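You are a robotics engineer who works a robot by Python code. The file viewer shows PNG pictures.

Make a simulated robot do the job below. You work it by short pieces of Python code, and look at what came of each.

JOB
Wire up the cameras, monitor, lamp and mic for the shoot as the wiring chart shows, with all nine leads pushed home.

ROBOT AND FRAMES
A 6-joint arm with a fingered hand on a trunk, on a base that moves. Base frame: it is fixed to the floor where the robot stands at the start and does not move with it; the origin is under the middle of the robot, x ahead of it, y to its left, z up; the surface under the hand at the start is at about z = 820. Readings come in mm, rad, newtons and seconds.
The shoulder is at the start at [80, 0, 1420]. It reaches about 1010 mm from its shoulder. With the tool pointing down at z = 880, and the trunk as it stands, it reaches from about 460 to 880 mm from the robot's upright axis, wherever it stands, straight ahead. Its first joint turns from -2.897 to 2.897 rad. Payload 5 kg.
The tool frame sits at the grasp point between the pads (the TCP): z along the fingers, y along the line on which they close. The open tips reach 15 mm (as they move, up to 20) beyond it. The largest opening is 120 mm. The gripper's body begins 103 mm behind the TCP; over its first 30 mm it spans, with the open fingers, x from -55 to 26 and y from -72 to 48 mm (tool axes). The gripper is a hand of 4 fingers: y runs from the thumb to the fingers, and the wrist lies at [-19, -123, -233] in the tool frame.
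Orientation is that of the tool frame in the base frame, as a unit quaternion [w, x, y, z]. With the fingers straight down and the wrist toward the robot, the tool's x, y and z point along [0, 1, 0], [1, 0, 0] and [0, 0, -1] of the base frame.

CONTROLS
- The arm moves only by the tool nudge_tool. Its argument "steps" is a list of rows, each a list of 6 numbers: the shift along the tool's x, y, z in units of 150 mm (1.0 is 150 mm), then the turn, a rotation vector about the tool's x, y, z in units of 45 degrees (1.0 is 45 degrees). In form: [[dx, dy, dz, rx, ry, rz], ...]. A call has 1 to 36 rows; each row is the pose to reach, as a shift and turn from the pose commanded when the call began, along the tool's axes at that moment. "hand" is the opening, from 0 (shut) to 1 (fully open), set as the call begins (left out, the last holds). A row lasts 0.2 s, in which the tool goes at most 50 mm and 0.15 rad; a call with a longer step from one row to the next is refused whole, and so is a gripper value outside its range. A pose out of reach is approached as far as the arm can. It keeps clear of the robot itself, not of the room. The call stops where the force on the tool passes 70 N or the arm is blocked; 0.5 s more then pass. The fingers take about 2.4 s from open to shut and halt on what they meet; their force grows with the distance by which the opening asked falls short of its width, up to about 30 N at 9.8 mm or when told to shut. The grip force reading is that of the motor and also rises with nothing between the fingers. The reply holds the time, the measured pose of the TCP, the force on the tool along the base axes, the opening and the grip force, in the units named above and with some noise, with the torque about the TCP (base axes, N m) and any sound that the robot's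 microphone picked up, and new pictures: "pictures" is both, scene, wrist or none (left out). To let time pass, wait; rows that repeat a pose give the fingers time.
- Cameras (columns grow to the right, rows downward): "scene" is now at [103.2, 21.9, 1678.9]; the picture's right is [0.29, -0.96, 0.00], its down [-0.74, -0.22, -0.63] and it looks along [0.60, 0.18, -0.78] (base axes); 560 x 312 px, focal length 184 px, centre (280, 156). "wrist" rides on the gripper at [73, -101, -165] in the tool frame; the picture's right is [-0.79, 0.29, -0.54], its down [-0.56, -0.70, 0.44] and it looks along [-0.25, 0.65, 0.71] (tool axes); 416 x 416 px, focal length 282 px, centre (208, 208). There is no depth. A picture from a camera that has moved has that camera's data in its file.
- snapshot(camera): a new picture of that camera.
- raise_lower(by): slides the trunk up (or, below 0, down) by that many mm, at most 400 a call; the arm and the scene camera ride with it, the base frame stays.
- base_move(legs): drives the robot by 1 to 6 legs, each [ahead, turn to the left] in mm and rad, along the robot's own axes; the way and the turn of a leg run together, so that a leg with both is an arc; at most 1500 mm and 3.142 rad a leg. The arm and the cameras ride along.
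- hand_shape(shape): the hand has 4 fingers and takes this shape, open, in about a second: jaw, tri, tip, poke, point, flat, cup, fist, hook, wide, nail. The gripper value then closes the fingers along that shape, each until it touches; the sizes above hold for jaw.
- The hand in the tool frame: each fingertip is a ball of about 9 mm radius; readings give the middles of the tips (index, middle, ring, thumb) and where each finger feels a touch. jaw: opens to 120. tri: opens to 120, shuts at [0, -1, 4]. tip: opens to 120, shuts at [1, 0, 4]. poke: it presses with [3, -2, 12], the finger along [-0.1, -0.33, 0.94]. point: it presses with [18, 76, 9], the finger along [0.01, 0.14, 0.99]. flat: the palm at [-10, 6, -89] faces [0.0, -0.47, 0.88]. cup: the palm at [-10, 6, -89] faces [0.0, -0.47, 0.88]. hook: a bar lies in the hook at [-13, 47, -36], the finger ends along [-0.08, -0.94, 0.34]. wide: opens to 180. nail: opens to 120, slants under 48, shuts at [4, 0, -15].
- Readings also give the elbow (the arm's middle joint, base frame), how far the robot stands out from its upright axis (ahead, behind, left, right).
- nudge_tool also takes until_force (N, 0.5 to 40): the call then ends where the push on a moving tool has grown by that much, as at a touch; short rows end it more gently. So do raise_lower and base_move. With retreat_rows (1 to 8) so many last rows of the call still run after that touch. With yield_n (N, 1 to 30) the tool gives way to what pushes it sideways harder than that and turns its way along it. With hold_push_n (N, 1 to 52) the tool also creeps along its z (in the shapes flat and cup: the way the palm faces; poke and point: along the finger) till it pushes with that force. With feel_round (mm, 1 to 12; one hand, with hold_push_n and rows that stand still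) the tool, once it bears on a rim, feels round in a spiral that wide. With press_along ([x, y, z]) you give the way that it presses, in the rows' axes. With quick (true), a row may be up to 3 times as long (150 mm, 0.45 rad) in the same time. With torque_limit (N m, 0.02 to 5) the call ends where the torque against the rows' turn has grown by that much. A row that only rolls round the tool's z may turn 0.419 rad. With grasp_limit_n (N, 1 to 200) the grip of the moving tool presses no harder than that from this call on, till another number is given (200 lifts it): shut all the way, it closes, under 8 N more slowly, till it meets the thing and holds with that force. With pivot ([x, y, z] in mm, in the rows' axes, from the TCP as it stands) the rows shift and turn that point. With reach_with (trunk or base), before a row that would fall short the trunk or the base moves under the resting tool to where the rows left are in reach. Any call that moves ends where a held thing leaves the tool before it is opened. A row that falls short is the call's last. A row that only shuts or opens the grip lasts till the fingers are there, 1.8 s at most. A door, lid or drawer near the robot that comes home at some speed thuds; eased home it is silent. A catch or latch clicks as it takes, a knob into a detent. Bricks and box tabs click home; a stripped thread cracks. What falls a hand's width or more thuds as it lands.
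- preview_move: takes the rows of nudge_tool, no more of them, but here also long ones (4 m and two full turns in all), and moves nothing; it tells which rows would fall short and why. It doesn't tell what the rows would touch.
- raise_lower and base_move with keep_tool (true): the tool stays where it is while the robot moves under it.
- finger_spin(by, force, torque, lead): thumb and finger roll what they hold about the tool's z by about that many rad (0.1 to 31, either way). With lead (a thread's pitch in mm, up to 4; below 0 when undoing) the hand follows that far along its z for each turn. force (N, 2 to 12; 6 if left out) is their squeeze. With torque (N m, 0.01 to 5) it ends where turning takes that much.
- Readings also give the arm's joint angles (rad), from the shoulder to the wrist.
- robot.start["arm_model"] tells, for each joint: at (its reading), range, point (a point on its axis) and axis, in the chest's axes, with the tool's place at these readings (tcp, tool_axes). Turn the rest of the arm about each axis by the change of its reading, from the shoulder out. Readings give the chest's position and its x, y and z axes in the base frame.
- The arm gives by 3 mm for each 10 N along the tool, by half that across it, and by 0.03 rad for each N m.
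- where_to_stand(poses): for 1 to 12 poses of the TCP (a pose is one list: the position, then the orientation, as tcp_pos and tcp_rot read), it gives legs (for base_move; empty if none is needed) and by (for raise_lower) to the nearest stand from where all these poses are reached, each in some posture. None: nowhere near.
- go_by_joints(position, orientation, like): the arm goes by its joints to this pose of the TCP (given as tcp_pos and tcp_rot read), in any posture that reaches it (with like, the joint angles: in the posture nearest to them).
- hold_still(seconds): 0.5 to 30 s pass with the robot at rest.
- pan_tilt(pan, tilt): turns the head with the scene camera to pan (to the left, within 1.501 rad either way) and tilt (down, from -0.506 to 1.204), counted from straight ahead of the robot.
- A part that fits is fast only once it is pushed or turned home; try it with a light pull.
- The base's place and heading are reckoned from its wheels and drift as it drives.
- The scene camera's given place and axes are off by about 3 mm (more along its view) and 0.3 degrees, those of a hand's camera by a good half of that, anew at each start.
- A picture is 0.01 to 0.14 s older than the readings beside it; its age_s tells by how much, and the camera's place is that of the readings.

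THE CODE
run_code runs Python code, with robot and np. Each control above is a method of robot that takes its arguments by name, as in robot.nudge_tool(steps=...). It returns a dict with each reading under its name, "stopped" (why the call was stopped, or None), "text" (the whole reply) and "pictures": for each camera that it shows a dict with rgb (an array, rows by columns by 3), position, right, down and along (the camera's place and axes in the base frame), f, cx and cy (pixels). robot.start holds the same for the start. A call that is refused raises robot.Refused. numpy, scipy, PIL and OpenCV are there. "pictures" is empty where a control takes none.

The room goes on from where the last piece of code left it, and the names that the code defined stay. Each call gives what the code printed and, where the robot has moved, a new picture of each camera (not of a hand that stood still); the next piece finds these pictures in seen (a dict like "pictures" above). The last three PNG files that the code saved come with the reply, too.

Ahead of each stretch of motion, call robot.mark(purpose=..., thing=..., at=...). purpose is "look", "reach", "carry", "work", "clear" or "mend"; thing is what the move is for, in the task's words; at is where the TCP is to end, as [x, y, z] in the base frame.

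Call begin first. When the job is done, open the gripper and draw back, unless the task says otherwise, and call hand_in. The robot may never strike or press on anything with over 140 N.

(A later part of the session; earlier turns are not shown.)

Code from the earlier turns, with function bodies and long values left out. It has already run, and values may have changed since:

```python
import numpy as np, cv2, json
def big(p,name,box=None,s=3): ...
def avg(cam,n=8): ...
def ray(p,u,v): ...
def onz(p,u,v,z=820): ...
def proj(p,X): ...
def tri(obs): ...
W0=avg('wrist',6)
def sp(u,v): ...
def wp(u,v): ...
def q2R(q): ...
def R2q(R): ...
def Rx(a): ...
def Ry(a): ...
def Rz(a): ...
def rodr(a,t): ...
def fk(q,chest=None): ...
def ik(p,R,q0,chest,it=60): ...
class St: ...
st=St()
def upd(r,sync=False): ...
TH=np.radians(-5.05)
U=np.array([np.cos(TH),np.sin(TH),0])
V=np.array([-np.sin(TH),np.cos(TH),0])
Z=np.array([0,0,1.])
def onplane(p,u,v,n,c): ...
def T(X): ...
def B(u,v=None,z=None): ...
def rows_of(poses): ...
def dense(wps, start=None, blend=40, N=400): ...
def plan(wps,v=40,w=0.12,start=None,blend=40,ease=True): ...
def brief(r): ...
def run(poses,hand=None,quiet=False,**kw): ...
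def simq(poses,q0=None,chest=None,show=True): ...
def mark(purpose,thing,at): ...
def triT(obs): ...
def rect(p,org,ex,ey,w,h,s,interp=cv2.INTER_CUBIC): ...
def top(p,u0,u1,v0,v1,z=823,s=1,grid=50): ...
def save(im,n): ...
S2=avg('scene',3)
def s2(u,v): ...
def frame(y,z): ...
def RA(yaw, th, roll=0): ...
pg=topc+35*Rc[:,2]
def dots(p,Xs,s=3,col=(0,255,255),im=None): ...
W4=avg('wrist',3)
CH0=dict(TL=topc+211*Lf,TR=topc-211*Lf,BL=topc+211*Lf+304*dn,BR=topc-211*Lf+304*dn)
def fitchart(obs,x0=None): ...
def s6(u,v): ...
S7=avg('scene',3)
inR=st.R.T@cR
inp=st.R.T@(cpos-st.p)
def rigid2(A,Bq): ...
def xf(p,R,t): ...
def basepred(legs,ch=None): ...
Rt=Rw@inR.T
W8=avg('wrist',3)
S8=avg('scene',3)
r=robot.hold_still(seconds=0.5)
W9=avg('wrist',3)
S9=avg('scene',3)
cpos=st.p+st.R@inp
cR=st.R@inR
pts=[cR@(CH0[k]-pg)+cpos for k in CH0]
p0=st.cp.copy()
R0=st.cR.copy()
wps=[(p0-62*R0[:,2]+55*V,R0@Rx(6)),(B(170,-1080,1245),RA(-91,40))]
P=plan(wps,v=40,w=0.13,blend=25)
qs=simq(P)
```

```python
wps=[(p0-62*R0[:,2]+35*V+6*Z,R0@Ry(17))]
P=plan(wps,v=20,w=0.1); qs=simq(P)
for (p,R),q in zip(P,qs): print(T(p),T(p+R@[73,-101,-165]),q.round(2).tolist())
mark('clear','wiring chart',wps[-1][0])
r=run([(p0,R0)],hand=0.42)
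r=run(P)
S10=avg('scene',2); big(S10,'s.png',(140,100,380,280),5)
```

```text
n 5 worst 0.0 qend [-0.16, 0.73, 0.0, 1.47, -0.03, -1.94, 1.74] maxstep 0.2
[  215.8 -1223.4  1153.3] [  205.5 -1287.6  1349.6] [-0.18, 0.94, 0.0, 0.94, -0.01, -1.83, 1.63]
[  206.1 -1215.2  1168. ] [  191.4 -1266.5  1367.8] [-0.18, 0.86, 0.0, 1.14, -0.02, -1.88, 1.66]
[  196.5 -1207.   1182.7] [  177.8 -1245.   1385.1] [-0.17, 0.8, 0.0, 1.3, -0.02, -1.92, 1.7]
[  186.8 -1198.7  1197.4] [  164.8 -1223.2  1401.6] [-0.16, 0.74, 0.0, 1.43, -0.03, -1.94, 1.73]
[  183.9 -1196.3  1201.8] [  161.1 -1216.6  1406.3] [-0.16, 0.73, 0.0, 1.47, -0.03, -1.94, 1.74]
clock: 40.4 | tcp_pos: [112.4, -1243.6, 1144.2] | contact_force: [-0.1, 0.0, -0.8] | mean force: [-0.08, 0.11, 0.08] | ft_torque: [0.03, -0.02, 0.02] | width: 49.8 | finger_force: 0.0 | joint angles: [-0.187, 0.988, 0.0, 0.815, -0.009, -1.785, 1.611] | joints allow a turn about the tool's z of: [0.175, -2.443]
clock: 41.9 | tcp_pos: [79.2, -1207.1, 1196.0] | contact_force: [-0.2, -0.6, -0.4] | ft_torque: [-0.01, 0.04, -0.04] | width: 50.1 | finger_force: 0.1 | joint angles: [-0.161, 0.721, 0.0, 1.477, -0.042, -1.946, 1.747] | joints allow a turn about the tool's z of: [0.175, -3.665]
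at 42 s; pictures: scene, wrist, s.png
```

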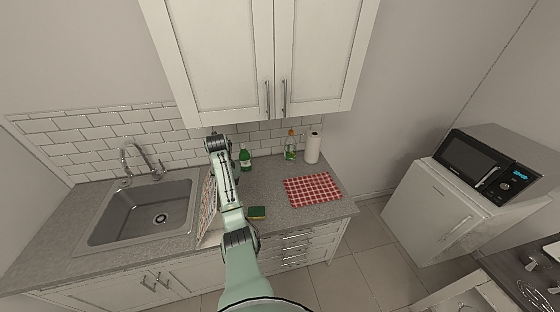

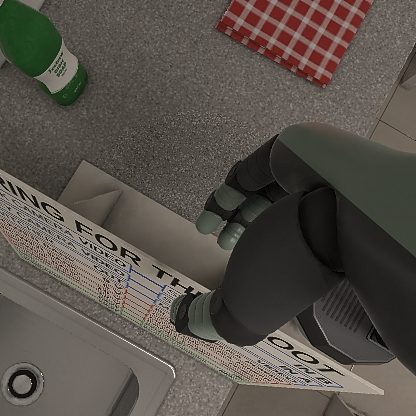

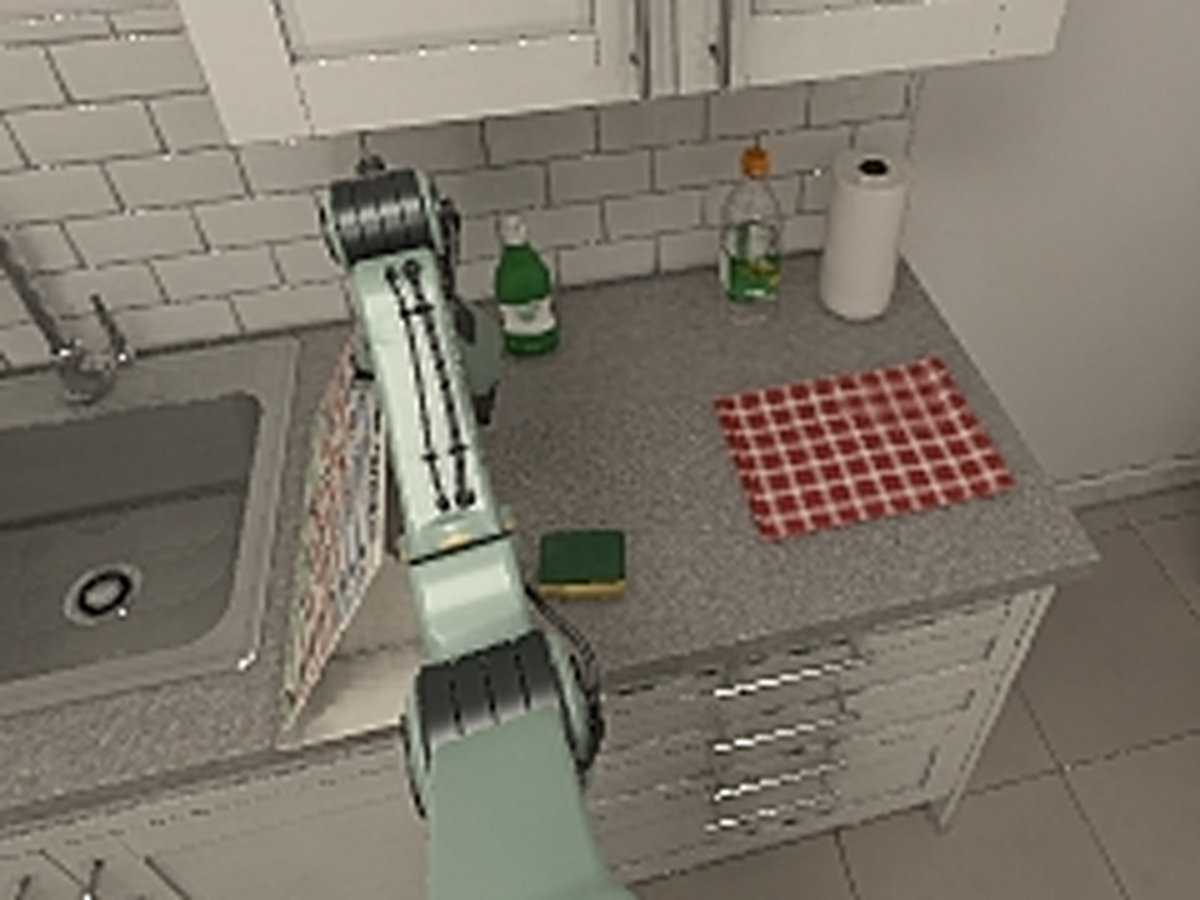

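```python
def stance(u,v,z,h=0): return (B(u,v,z),Rz(h+np.degrees(TH)))
qn=np.array([-0.3,0.4,0,1.4,-1.0,-1.2,1.7])
def test(ch,items,q0=qn):
    for n,(p,R) in items.items():
        q,e,a=ik(p,R,q0,ch,100); pts=fk(q,ch)[2]; print(f'{n:6s}',np.round(q,2).tolist(),round(e,1),round(a,1),'elbow',T(pts[3]).round(),'wrist',T(pts[5]).round())
its=dict(hover=(B(740,170,960),RA(10,40)),r5=(B(790,181,830),RA(16,40)),bank=(B(865,125,855),RA(0,40)),bank4=(B(865,310,855),RA(0,40)),sw=(B(865,510,855),RA(0,40)),lamp=(B(880,130,925),RA(0,40)),r7=(B(625,-95,830),RA(-80,40)),b3=(B(1085,5,830),RA(20,40)),b5=(B(952,2,830),RA(125,40)),g1=(B(812,-77,830),RA(-20,40)))
for z in (1400,1250):
    print(z); test(stance(185,150,z),its)
```

```text
1400
hover  [-0.37, -0.1, 0.0, 2.19, -0.76, -1.54, 1.81] 0.0 0.0 elbow [263. 149. 991.] wrist [ 557.  262. 1126.]
r5     [-0.3, -0.08, 0.0, 1.78, -0.74, -1.14, 1.96] 0.0 0.0 elbow [271. 152. 991.] wrist [598. 254. 996.]
bank   [-0.22, 0.16, 0.0, 1.57, -0.81, -1.3, 2.08] 0.0 0.0 elbow [ 367.  173. 1005.] wrist [ 700.  248. 1021.]
bank4  [-0.58, 0.35, 0.0, 1.3, -0.9, -1.52, 2.37] 0.0 0.0 elbow [ 414.  247. 1032.] wrist [ 700.  433. 1021.]
sw     [-0.84, 0.95, 0.0, 0.21, -0.92, -1.42, 2.93] 1.1 0.2 elbow [ 501.  412. 1194.] wrist [ 699.  632. 1022.]
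lamp   [-0.22, 0.23, 0.0, 1.69, -0.79, -1.43, 1.95] 0.0 0.0 elbow [ 391.  179. 1012.] wrist [ 715.  253. 1091.]
r7     [0.13, 0.19, 0.0, 1.46, -0.86, -2.01, 2.82] 12.4 2.7 elbow [ 379.  135. 1008.] wrist [718.  89. 996.]
b3     [0.14, 0.82, 0.0, 0.39, -0.75, -0.45, 1.88] 0.0 0.0 elbow [ 586.  106. 1151.] wrist [888.  64. 996.]
b5     [0.48, 0.89, 0.0, 0.43, 0.79, -1.56, -0.95] 109.3 5.2 elbow [ 567.   -7. 1173.] wrist [ 851. -155. 1053.]
g1     [0.13, 0.14, 0.0, 1.52, -0.83, -1.26, 2.13] 0.0 0.0 elbow [ 360.  138. 1003.] wrist [699.  95. 996.]
1250
hover  [-0.37, 0.16, 0.0, 2.44, -0.82, -1.9, 1.44] 0.0 0.0 elbow [362. 187. 855.] wrist [ 557.  262. 1126.]
r5     [-0.3, 0.01, 0.0, 2.14, -0.66, -1.49, 1.66] 0.0 0.0 elbow [306. 163. 843.] wrist [598. 254. 996.]
bank   [-0.22, 0.26, 0.0, 1.9, -0.78, -1.6, 1.78] 0.0 0.0 elbow [403. 181. 866.] wrist [ 700.  248. 1021.]
bank4  [-0.58, 0.42, 0.0, 1.64, -0.93, -1.77, 2.05] 0.0 0.0 elbow [434. 260. 894.] wrist [ 700.  433. 1021.]
sw     [-0.84, 0.77, 0.0, 1.03, -0.94, -1.81, 2.42] 0.0 0.0 elbow [473. 380. 984.] wrist [ 700.  633. 1021.]
lamp   [-0.22, 0.38, 0.0, 1.94, -0.79, -1.72, 1.66] 0.0 0.0 elbow [448. 192. 887.] wrist [ 715.  253. 1091.]
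r7     [0.11, 0.26, 0.0, 1.83, -1.13, -2.01, 2.38] 81.8 17.8 elbow [408. 134. 867.] wrist [ 720.   99. 1003.]
b3     [0.14, 0.69, 0.0, 1.1, -0.37, -0.94, 1.41] 0.0 0.0 elbow [551. 111. 961.] wrist [888.  64. 996.]
b5     [0.48, 1.05, 0.0, 0.43, 0.85, -1.69, -0.84] 56.4 2.5 elbow [ 596.  -22. 1082.] wrist [ 894. -177. 1016.]
g1     [0.13, 0.21, 0.0, 1.88, -0.78, -1.56, 1.82] 0.0 0.0 elbow [388. 134. 860.] wrist [699.  95. 996.]
at 42 s; pictures: none, as the robot has not moved
```

```python
mark('reach','first red power lead',B(790,181,830))
r=robot.base_move(legs=[[-590,0]]); upd(r,True); print(T(st.chest[0]),r['stopped'])
def head(): return np.degrees(np.arctan2(st.chest[1][1,0],st.chest[1][0,0])-TH)
h=head(); print(h)
pt=st.chest[0]+st.chest[1]@[570,30,0]; pt[2]=1140
P=plan([(pt,RA(h+12,40))],v=42,w=0.13); qs=simq(P); print(qs[:,5].round(2).tolist())
pv=robot.preview_move(steps=rows_of(P)); print(pv['text'])
```

```text
[  70.8  147.4 1555.2] None
-91.53063114436495
n 7 worst 0.0 qend [-0.37, -0.04, 0.0, 2.21, -0.74, -1.57, 1.73] maxstep 0.18
[-1.95, -1.94, -1.89, -1.82, -1.72, -1.61, -1.57]
every row is in reach
fingertips at the last pose, as now bent (base frame): [[14.0, -440.0, 1142.0], [14.0, -422.0, 1127.0], [11.0, -403.0, 1117.0], [83.0, -427.0, 1137.0]]
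at 46 s; pictures: scene, wrist
```

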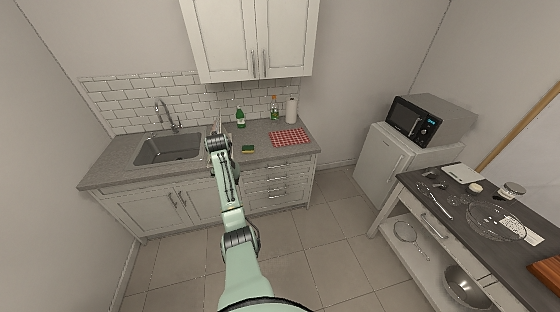

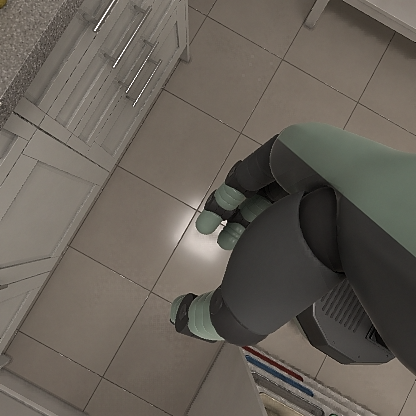

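```python
r=run(P,hand=0.3)
r=robot.base_move(legs=[[0,float(np.radians(-h))],[90,0]]); upd(r,True); print(T(st.chest[0]),head(),r['stopped'],T(st.p))
r=robot.raise_lower(by=-155); upd(r,True)
r=robot.hand_shape(shape='nail'); upd(r); print(r['text'])
r=robot.pan_tilt(pan=0.2,tilt=0.9); upd(r)
S11=avg('scene',4); W11=avg('wrist',4)
big(S11,'s.png',(100,50,440,270),4); big(W11,'w.png',None,3)
```

```text
clock: 47.5 | tcp_pos: [49.2, -425.4, 1140.6] | contact_force: [0.5, -0.5, -0.2] | ft_torque: [-0.01, 0.02, 0.03] | width: 35.5 | finger_force: 0.0 | joint angles: [-0.365, -0.051, 0.0, 2.22, -0.737, -1.569, 1.731] | joints allow a turn about the tool's z of: [0.524, -1.222]
[ 166.2  142.3 1555.8] -3.328057310865419 None [ 732.8  139.3 1140. ]
clock: 56.8
tcp_pos: [741.9, 76.0, 986.2]
tcp_rot: [-0.013, 0.939, 0.03, 0.342]
contact_force: [-0.1, 0.2, -0.3]
ft_torque: [0.0, 0.0, -0.03]
width: 111.4
finger_force: 0.1
shape: nail
fingertips: [[0.0, 62.9, 4.8], [-12.0, -4.5, -52.4], [-32.8, -8.6, -61.4], [-0.4, -67.8, 3.2]]
joint angles: [-0.367, -0.049, 0.0, 2.217, -0.737, -1.571, 1.733]
elbow: [272.9, 118.2, 993.4]
trunk travel left (down, up): [-680.0, 160.0]
robot x, y, heading: [172.6, 130.0, -0.144]
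stands out: [597.0, 296.0, 338.0, 338.0]
chest position: [175.1, 127.7, 1401.7]
chest axes: [[0.9893, -0.1456, 0.0], [0.1456, 0.9893, 0.0], [0.0, 0.0, 1.0]]
head pan, tilt: [-0.199, 0.698]
at 59 s; pictures: scene, wrist, s.png, w.png
```

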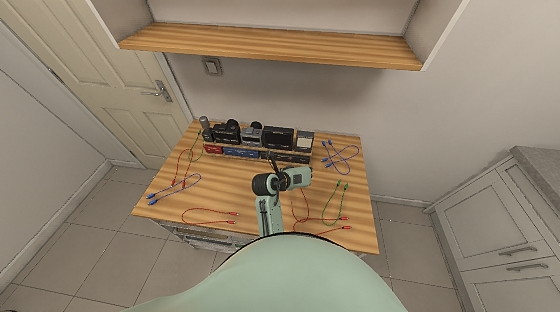

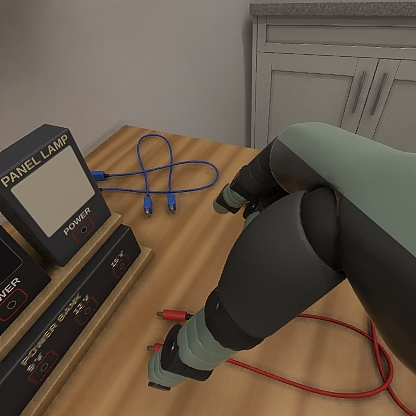

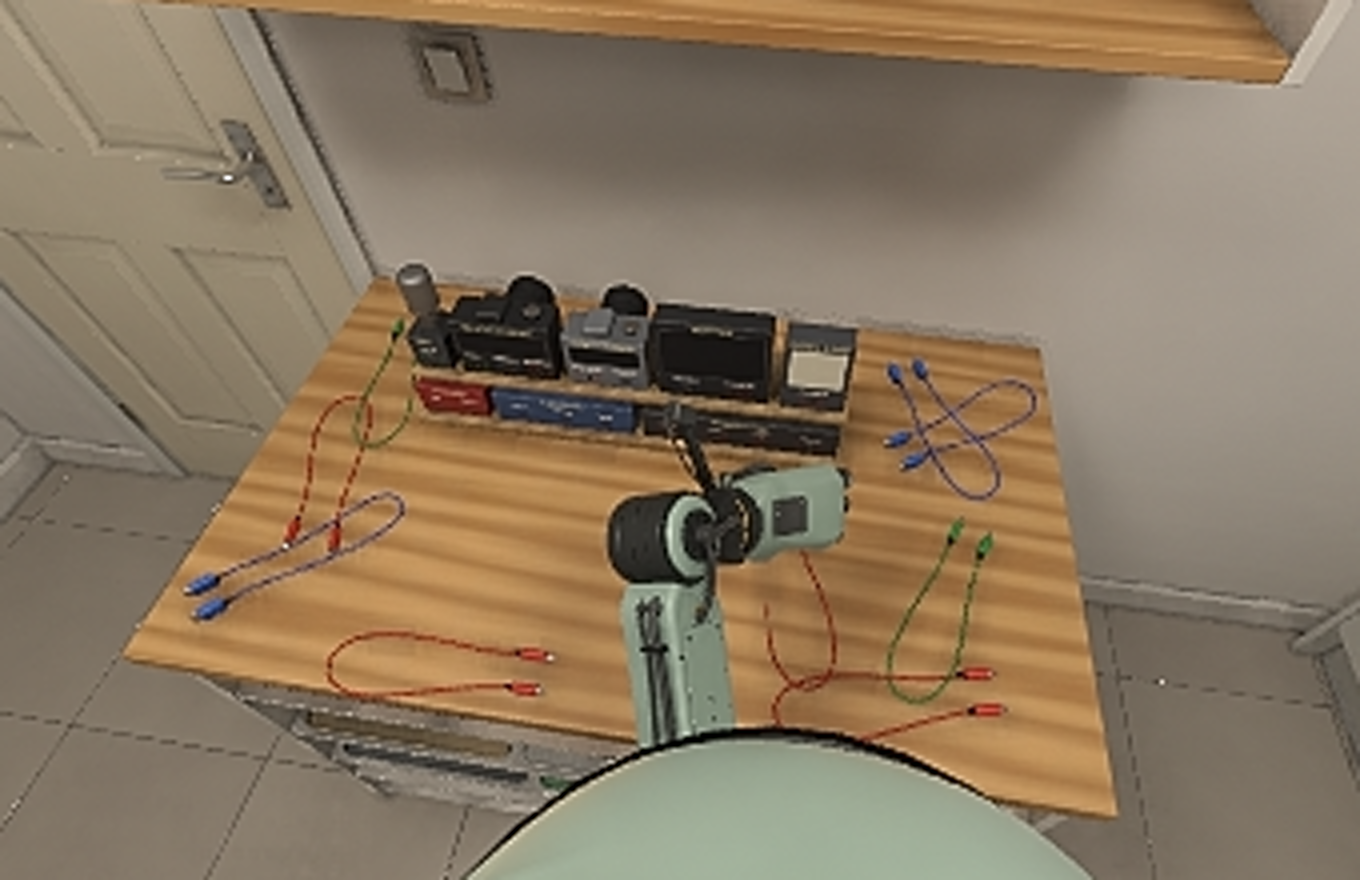

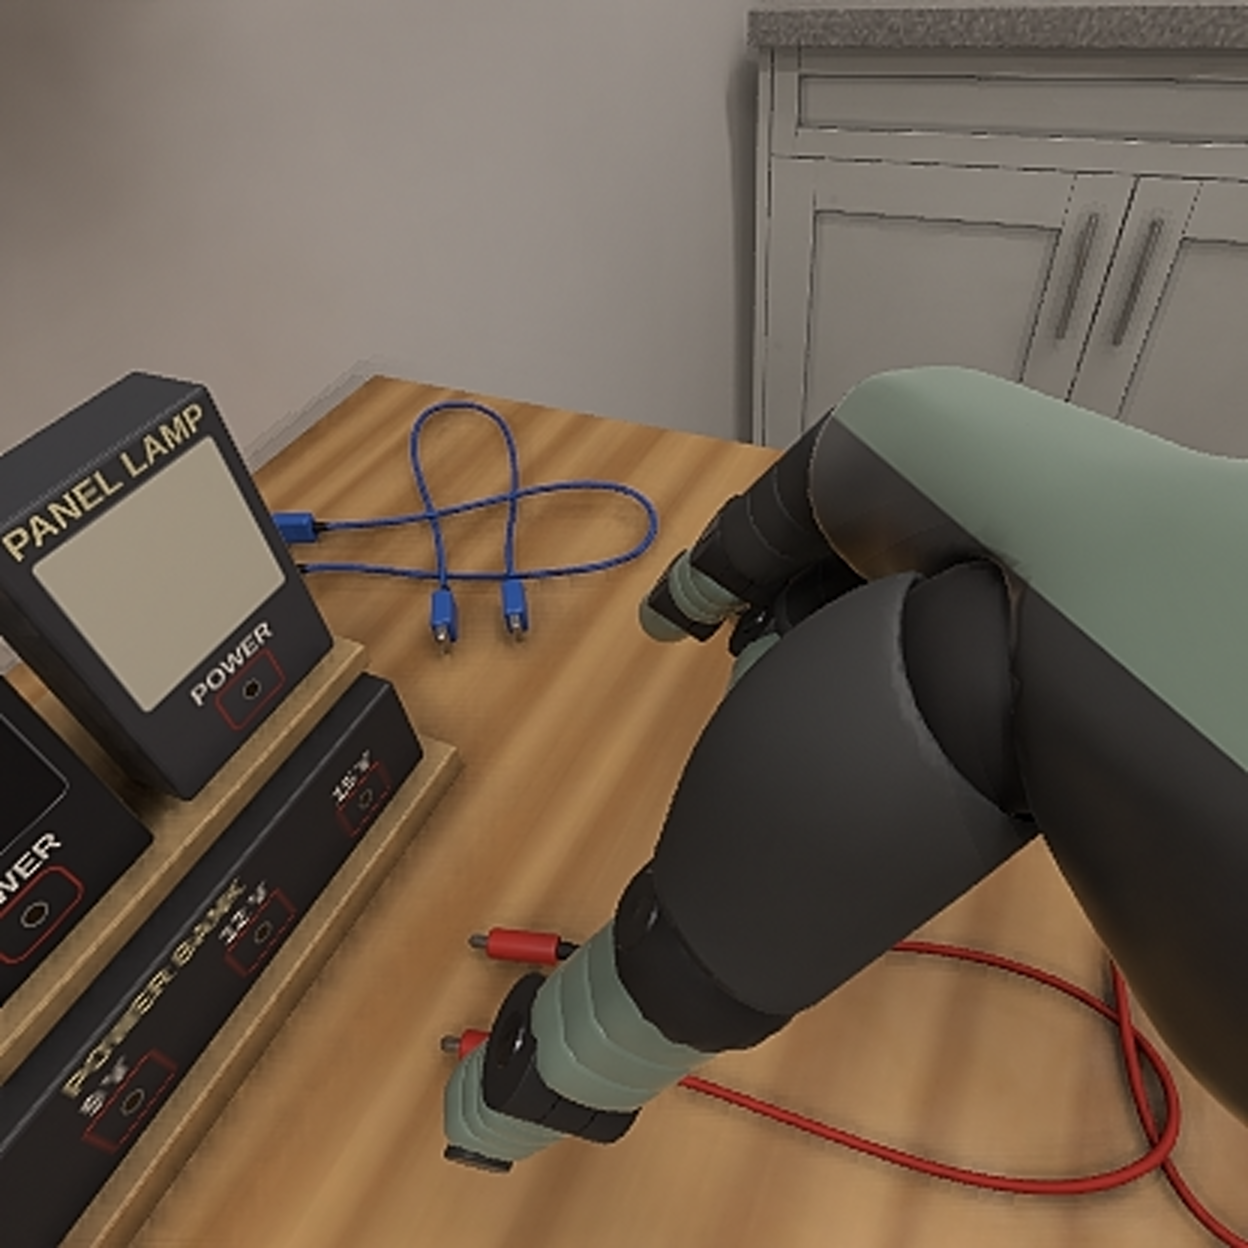

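```python
ORG=np.zeros(3)
def T(X): X=np.array(X,float)-ORG; return np.stack([X@U,X@V,X[...,2]],-1)
def B(u,v=None,z=None):
    if v is None: u,v,z=u
    return ORG+u*U+v*V+z*Z
def s11(u,v): return (100+u/4,50+v/4)
cur=np.array([onz(S11,*s11(*uv)) for uv in ((125,658),(1116,814),(1040,350),(375,279))])
print(T(cur))
TC=np.array([[488,889,820],[488,-226,820],[1163,-226,820],[1163,889,820.]])
def setframe(ref,cur):
    global ORG,TH,U,V
    R,t,th=rigid2(np.array(ref,float),np.array(cur,float)); TH=np.radians(th); U=R[:,0].copy(); V=R[:,1].copy(); ORG=t
    print('frame',round(th,2),t,'res',(T(cur)-ref)[:,:2].round(1).tolist())
setframe(TC,cur)
print('chest',T(st.chest[0]),head(),'tcp',T(st.p))
save(top(S11,460,1200,-260,920,s=1.1),'a.png')
big(W11,'w.png',(80,120,240,230),8)
def front(p,u,v0,v1,z0,z1,s=4,grid=10,gain=1.0):
    im=rect(p,B(u,v1,z1),-V,-Z,v1-v0,z1-z0,s)
    if gain!=1: im=(255*np.clip(im/255.*gain,0,1)**0.8).astype(np.uint8)
    if grid:
        for z in np.arange(np.ceil(z0/grid)*grid,z1,grid):
            y=int((z1-z)*s); cv2.line(im,(0,y),(8,y),(255,255,0),1); cv2.putText(im,str(int(z)),(10,y+4),0,0.4,(255,255,0),1)
        for v in np.arange(np.ceil(v0/grid)*grid,v1,grid):
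            x=int((v1-v)*s); cv2.line(im,(x,0),(x,8),(255,255,0),1); cv2.putText(im,str(int(v)),(x-12,20),0,0.35,(255,255,0),1)
    return im
print('board corner',T(onz(W11,*wp(458,768),820)),T(onz(W11,*wp(130,1248),820)))
save(front(W11,890,60,300,815,1000,s=5,gain=1.6),'b.png')
```

```text
[[ 485.3  882.   820. ]
 [ 480.7 -227.4  820. ]
 [1147.8 -232.5  820. ]
 [1158.8  881.7  820. ]]
frame -5.4 [-9.4  0.4  0. ] res [[1.2, -3.6], [3.5, 2.1], [-4.4, 1.1], [-0.3, 0.4]]
chest [ 171.7  144.1 1401.7] -2.9677852772508797 tcp [739.9 145.8 985.3]
board corner [880.8  69.7 820. ] [875.3 279.8 820. ]
at 59 s; pictures: a.png, w.png, b.png
```

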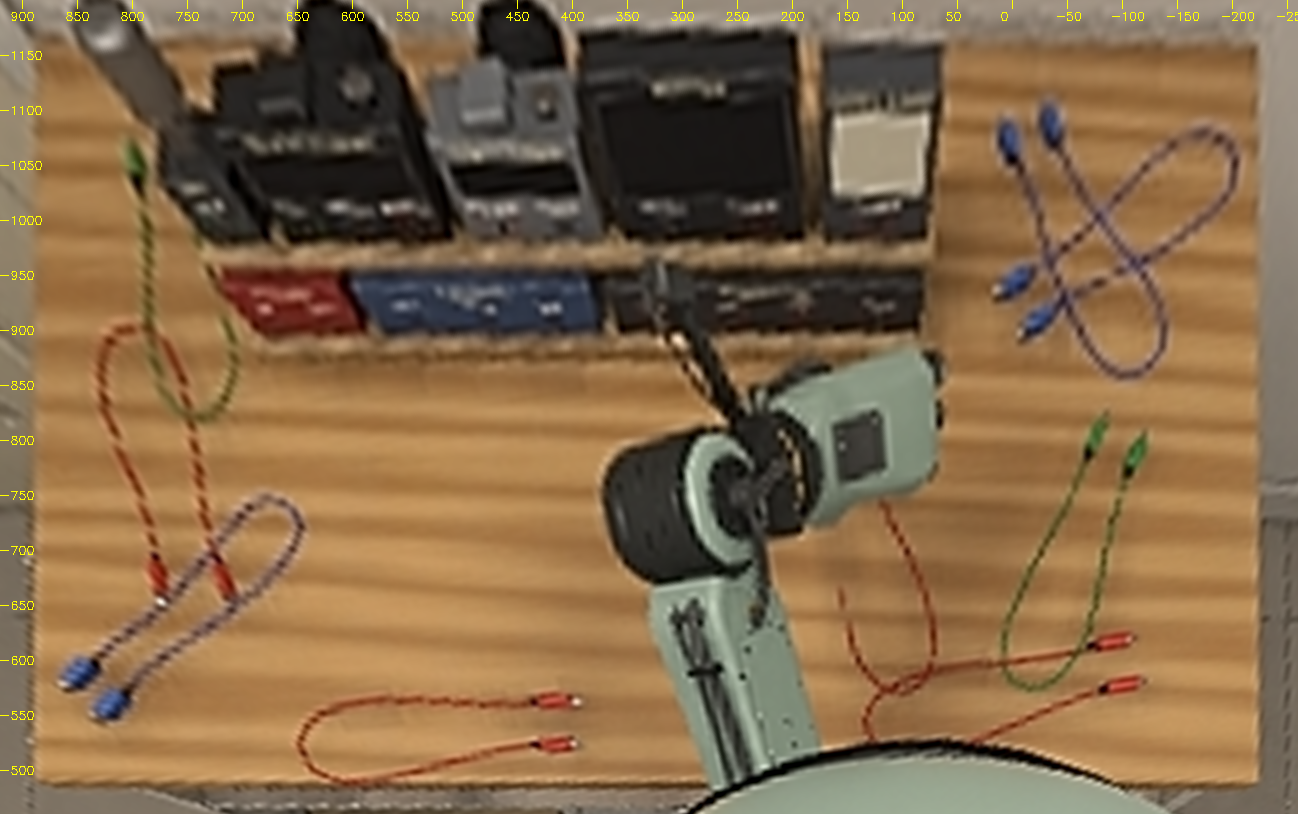

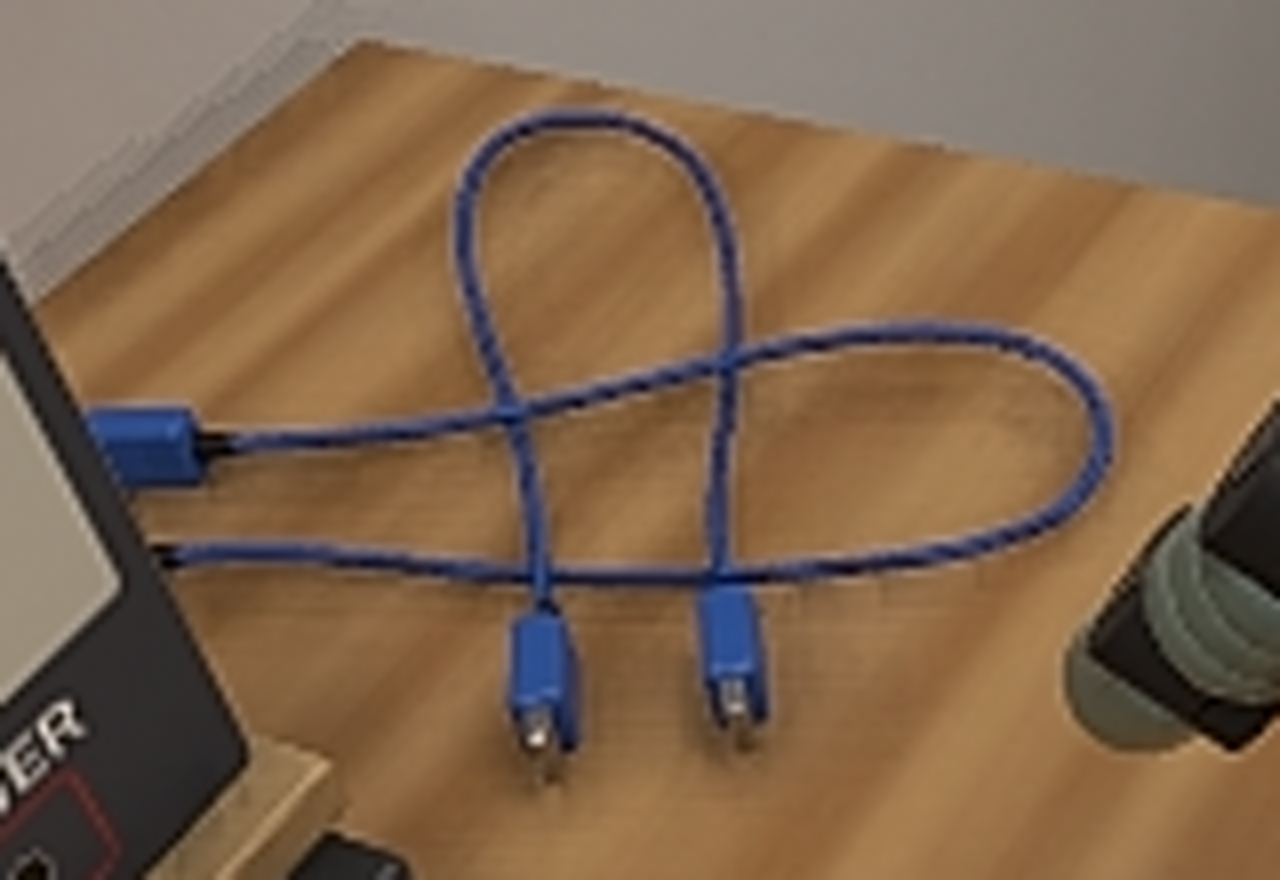

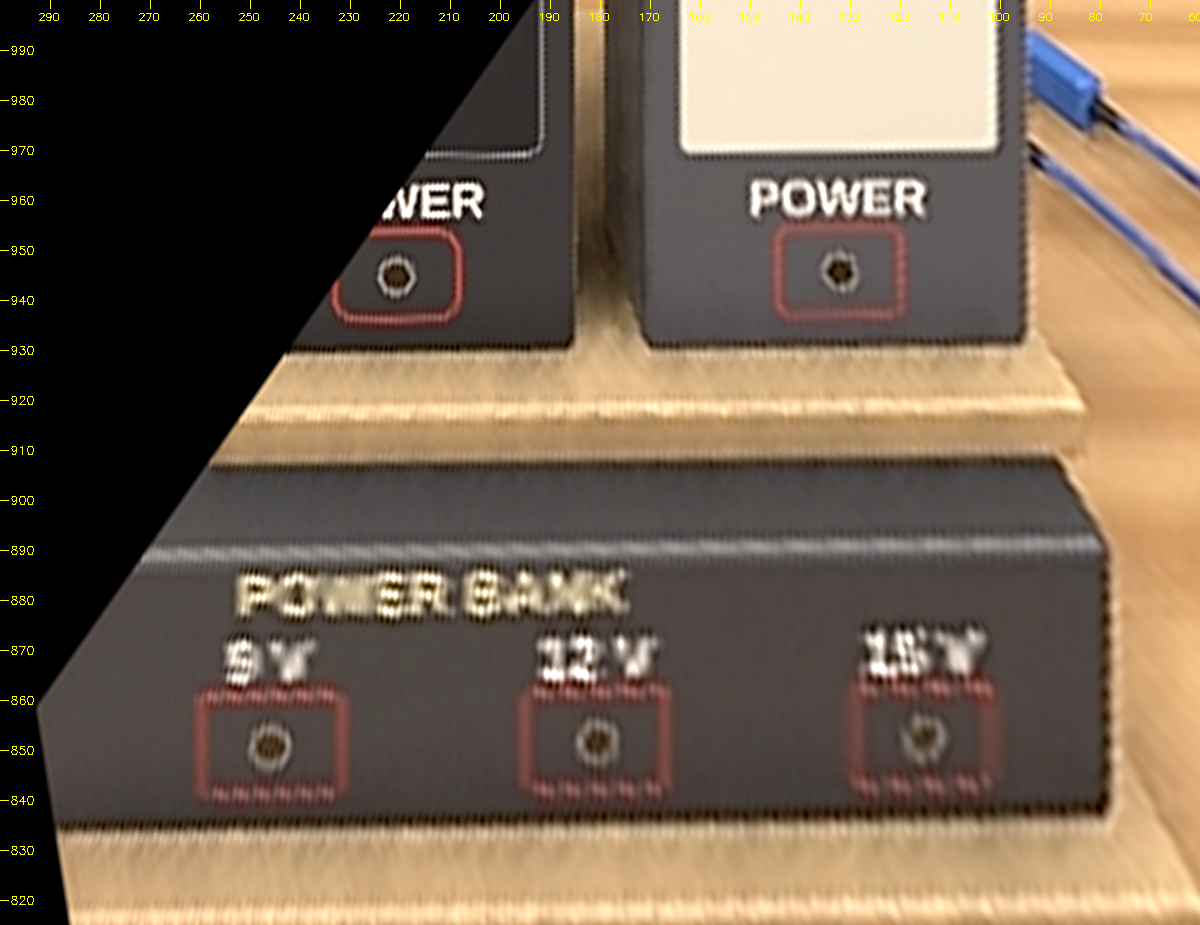

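```python
save(top(W11,740,860,110,220,z=826.5,s=8,grid=10),'a.png')
sv=(ORG.copy(),TH,U.copy(),V.copy())
ORG=np.zeros(3); TH=np.radians(-5.05); U=np.array([np.cos(TH),np.sin(TH),0]); V=np.array([-np.sin(TH),np.cos(TH),0])
save(top(W4,500,590,380,470,z=826.5,s=8,grid=10),'b.png')
save(np.vstack([front(W4,890,380,700,825,900,s=4,gain=1.6),front(W4,928,380,700,890,980,s=4,gain=1.6),front(W0,928,160,480,890,980,s=4,gain=1.6)]),'c.png')
ORG,TH,U,V=sv
```

```text
at 59 s; pictures: a.png, b.png, c.png
```

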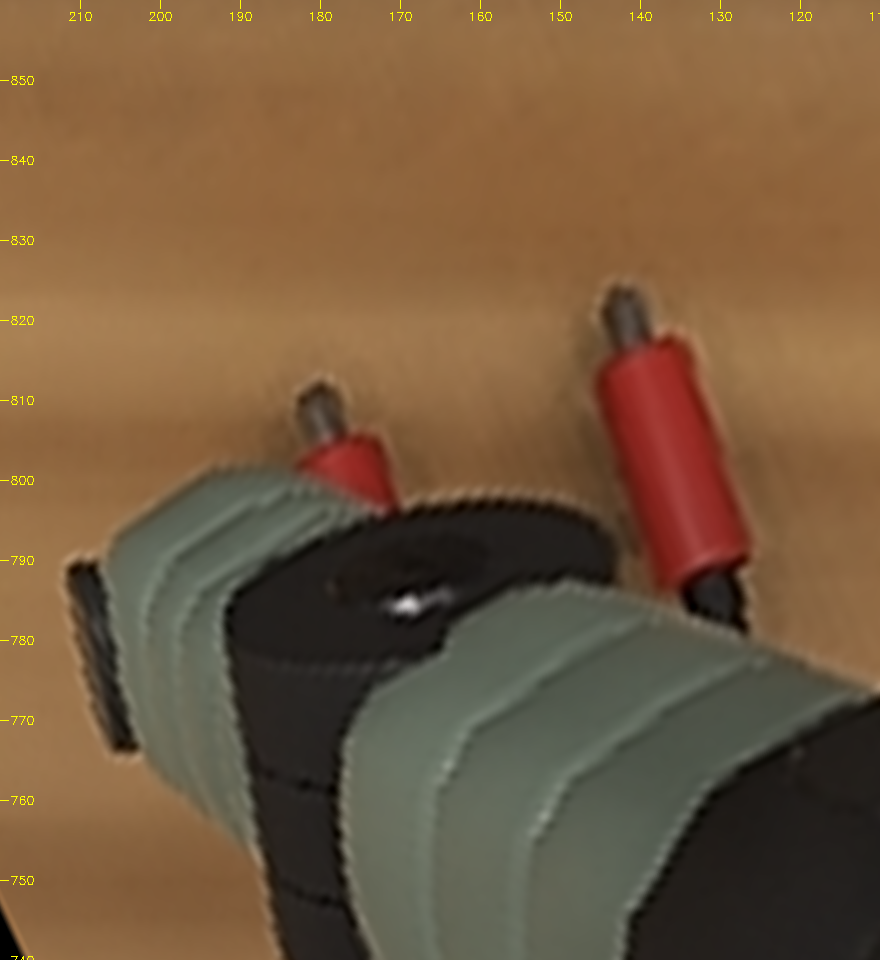

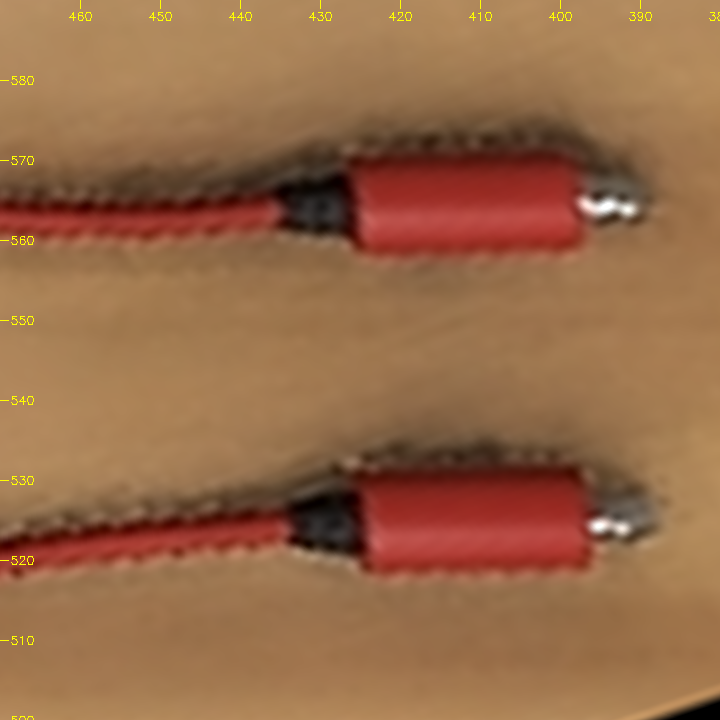

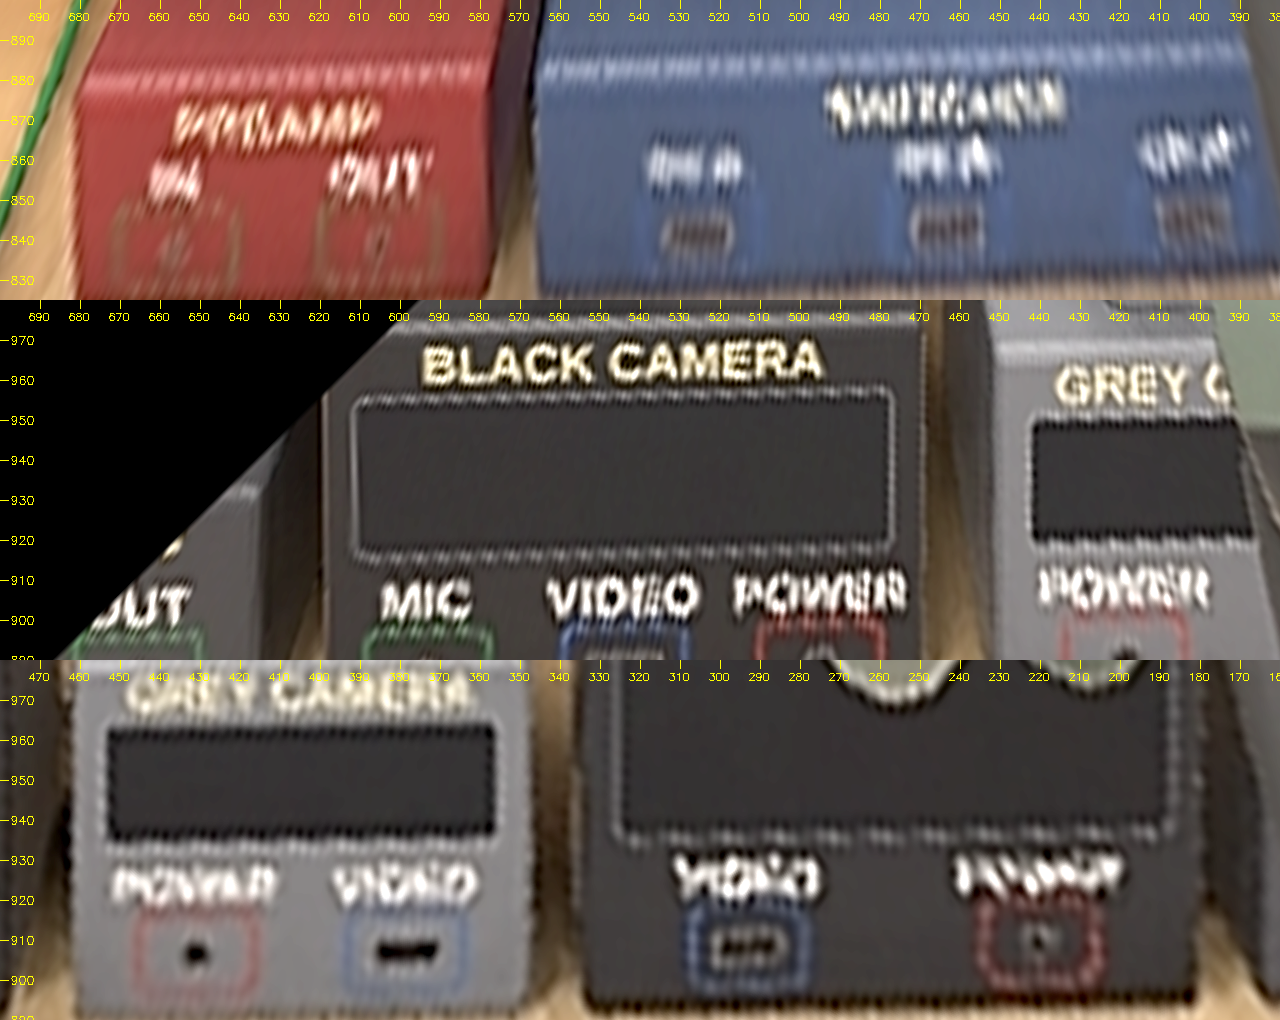

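```python
f6=Rz(13)@U; c6=B(802,135.5,826)
Rg=RA(13,32); ph=c6-3*f6+55*Z-15*f6
mark('reach','first red power lead',c6)
P=plan([(ph,Rg)],v=30); simq(P)
r=run(P,hand=0.23); print(r['fingertips'])
W12=avg('wrist',4); S12=avg('scene',3)
big(W12,'w.png',None,3); big(S12,'s.png',(230,130,350,220),10)
save(front(W12,890,60,300,815,1000,s=5,gain=1.6),'b.png')
```

```text
n 6 worst 0.0 qend [-0.26, 0.01, 0.0, 1.89, -0.65, -1.38, 1.7] maxstep 0.07
clock: 60.8 | tcp_pos: [783.5, 57.6, 880.3] | contact_force: [0.7, 0.5, -0.5] | ft_torque: [0.02, 0.01, 0.0] | width: 36.8 | finger_force: 11.0 | joint angles: [-0.265, 0.007, 0.0, 1.888, -0.66, -1.372, 1.705] | joints allow a turn about the tool's z of: [1.047, -1.047]
[[2.5, 26.6, -15.4], [-11.5, -4.2, -55.5], [-32.9, -8.4, -65.9], [3.2, -26.4, -17.6]]
at 61 s; pictures: scene, wrist, w.png, s.png, b.png
```

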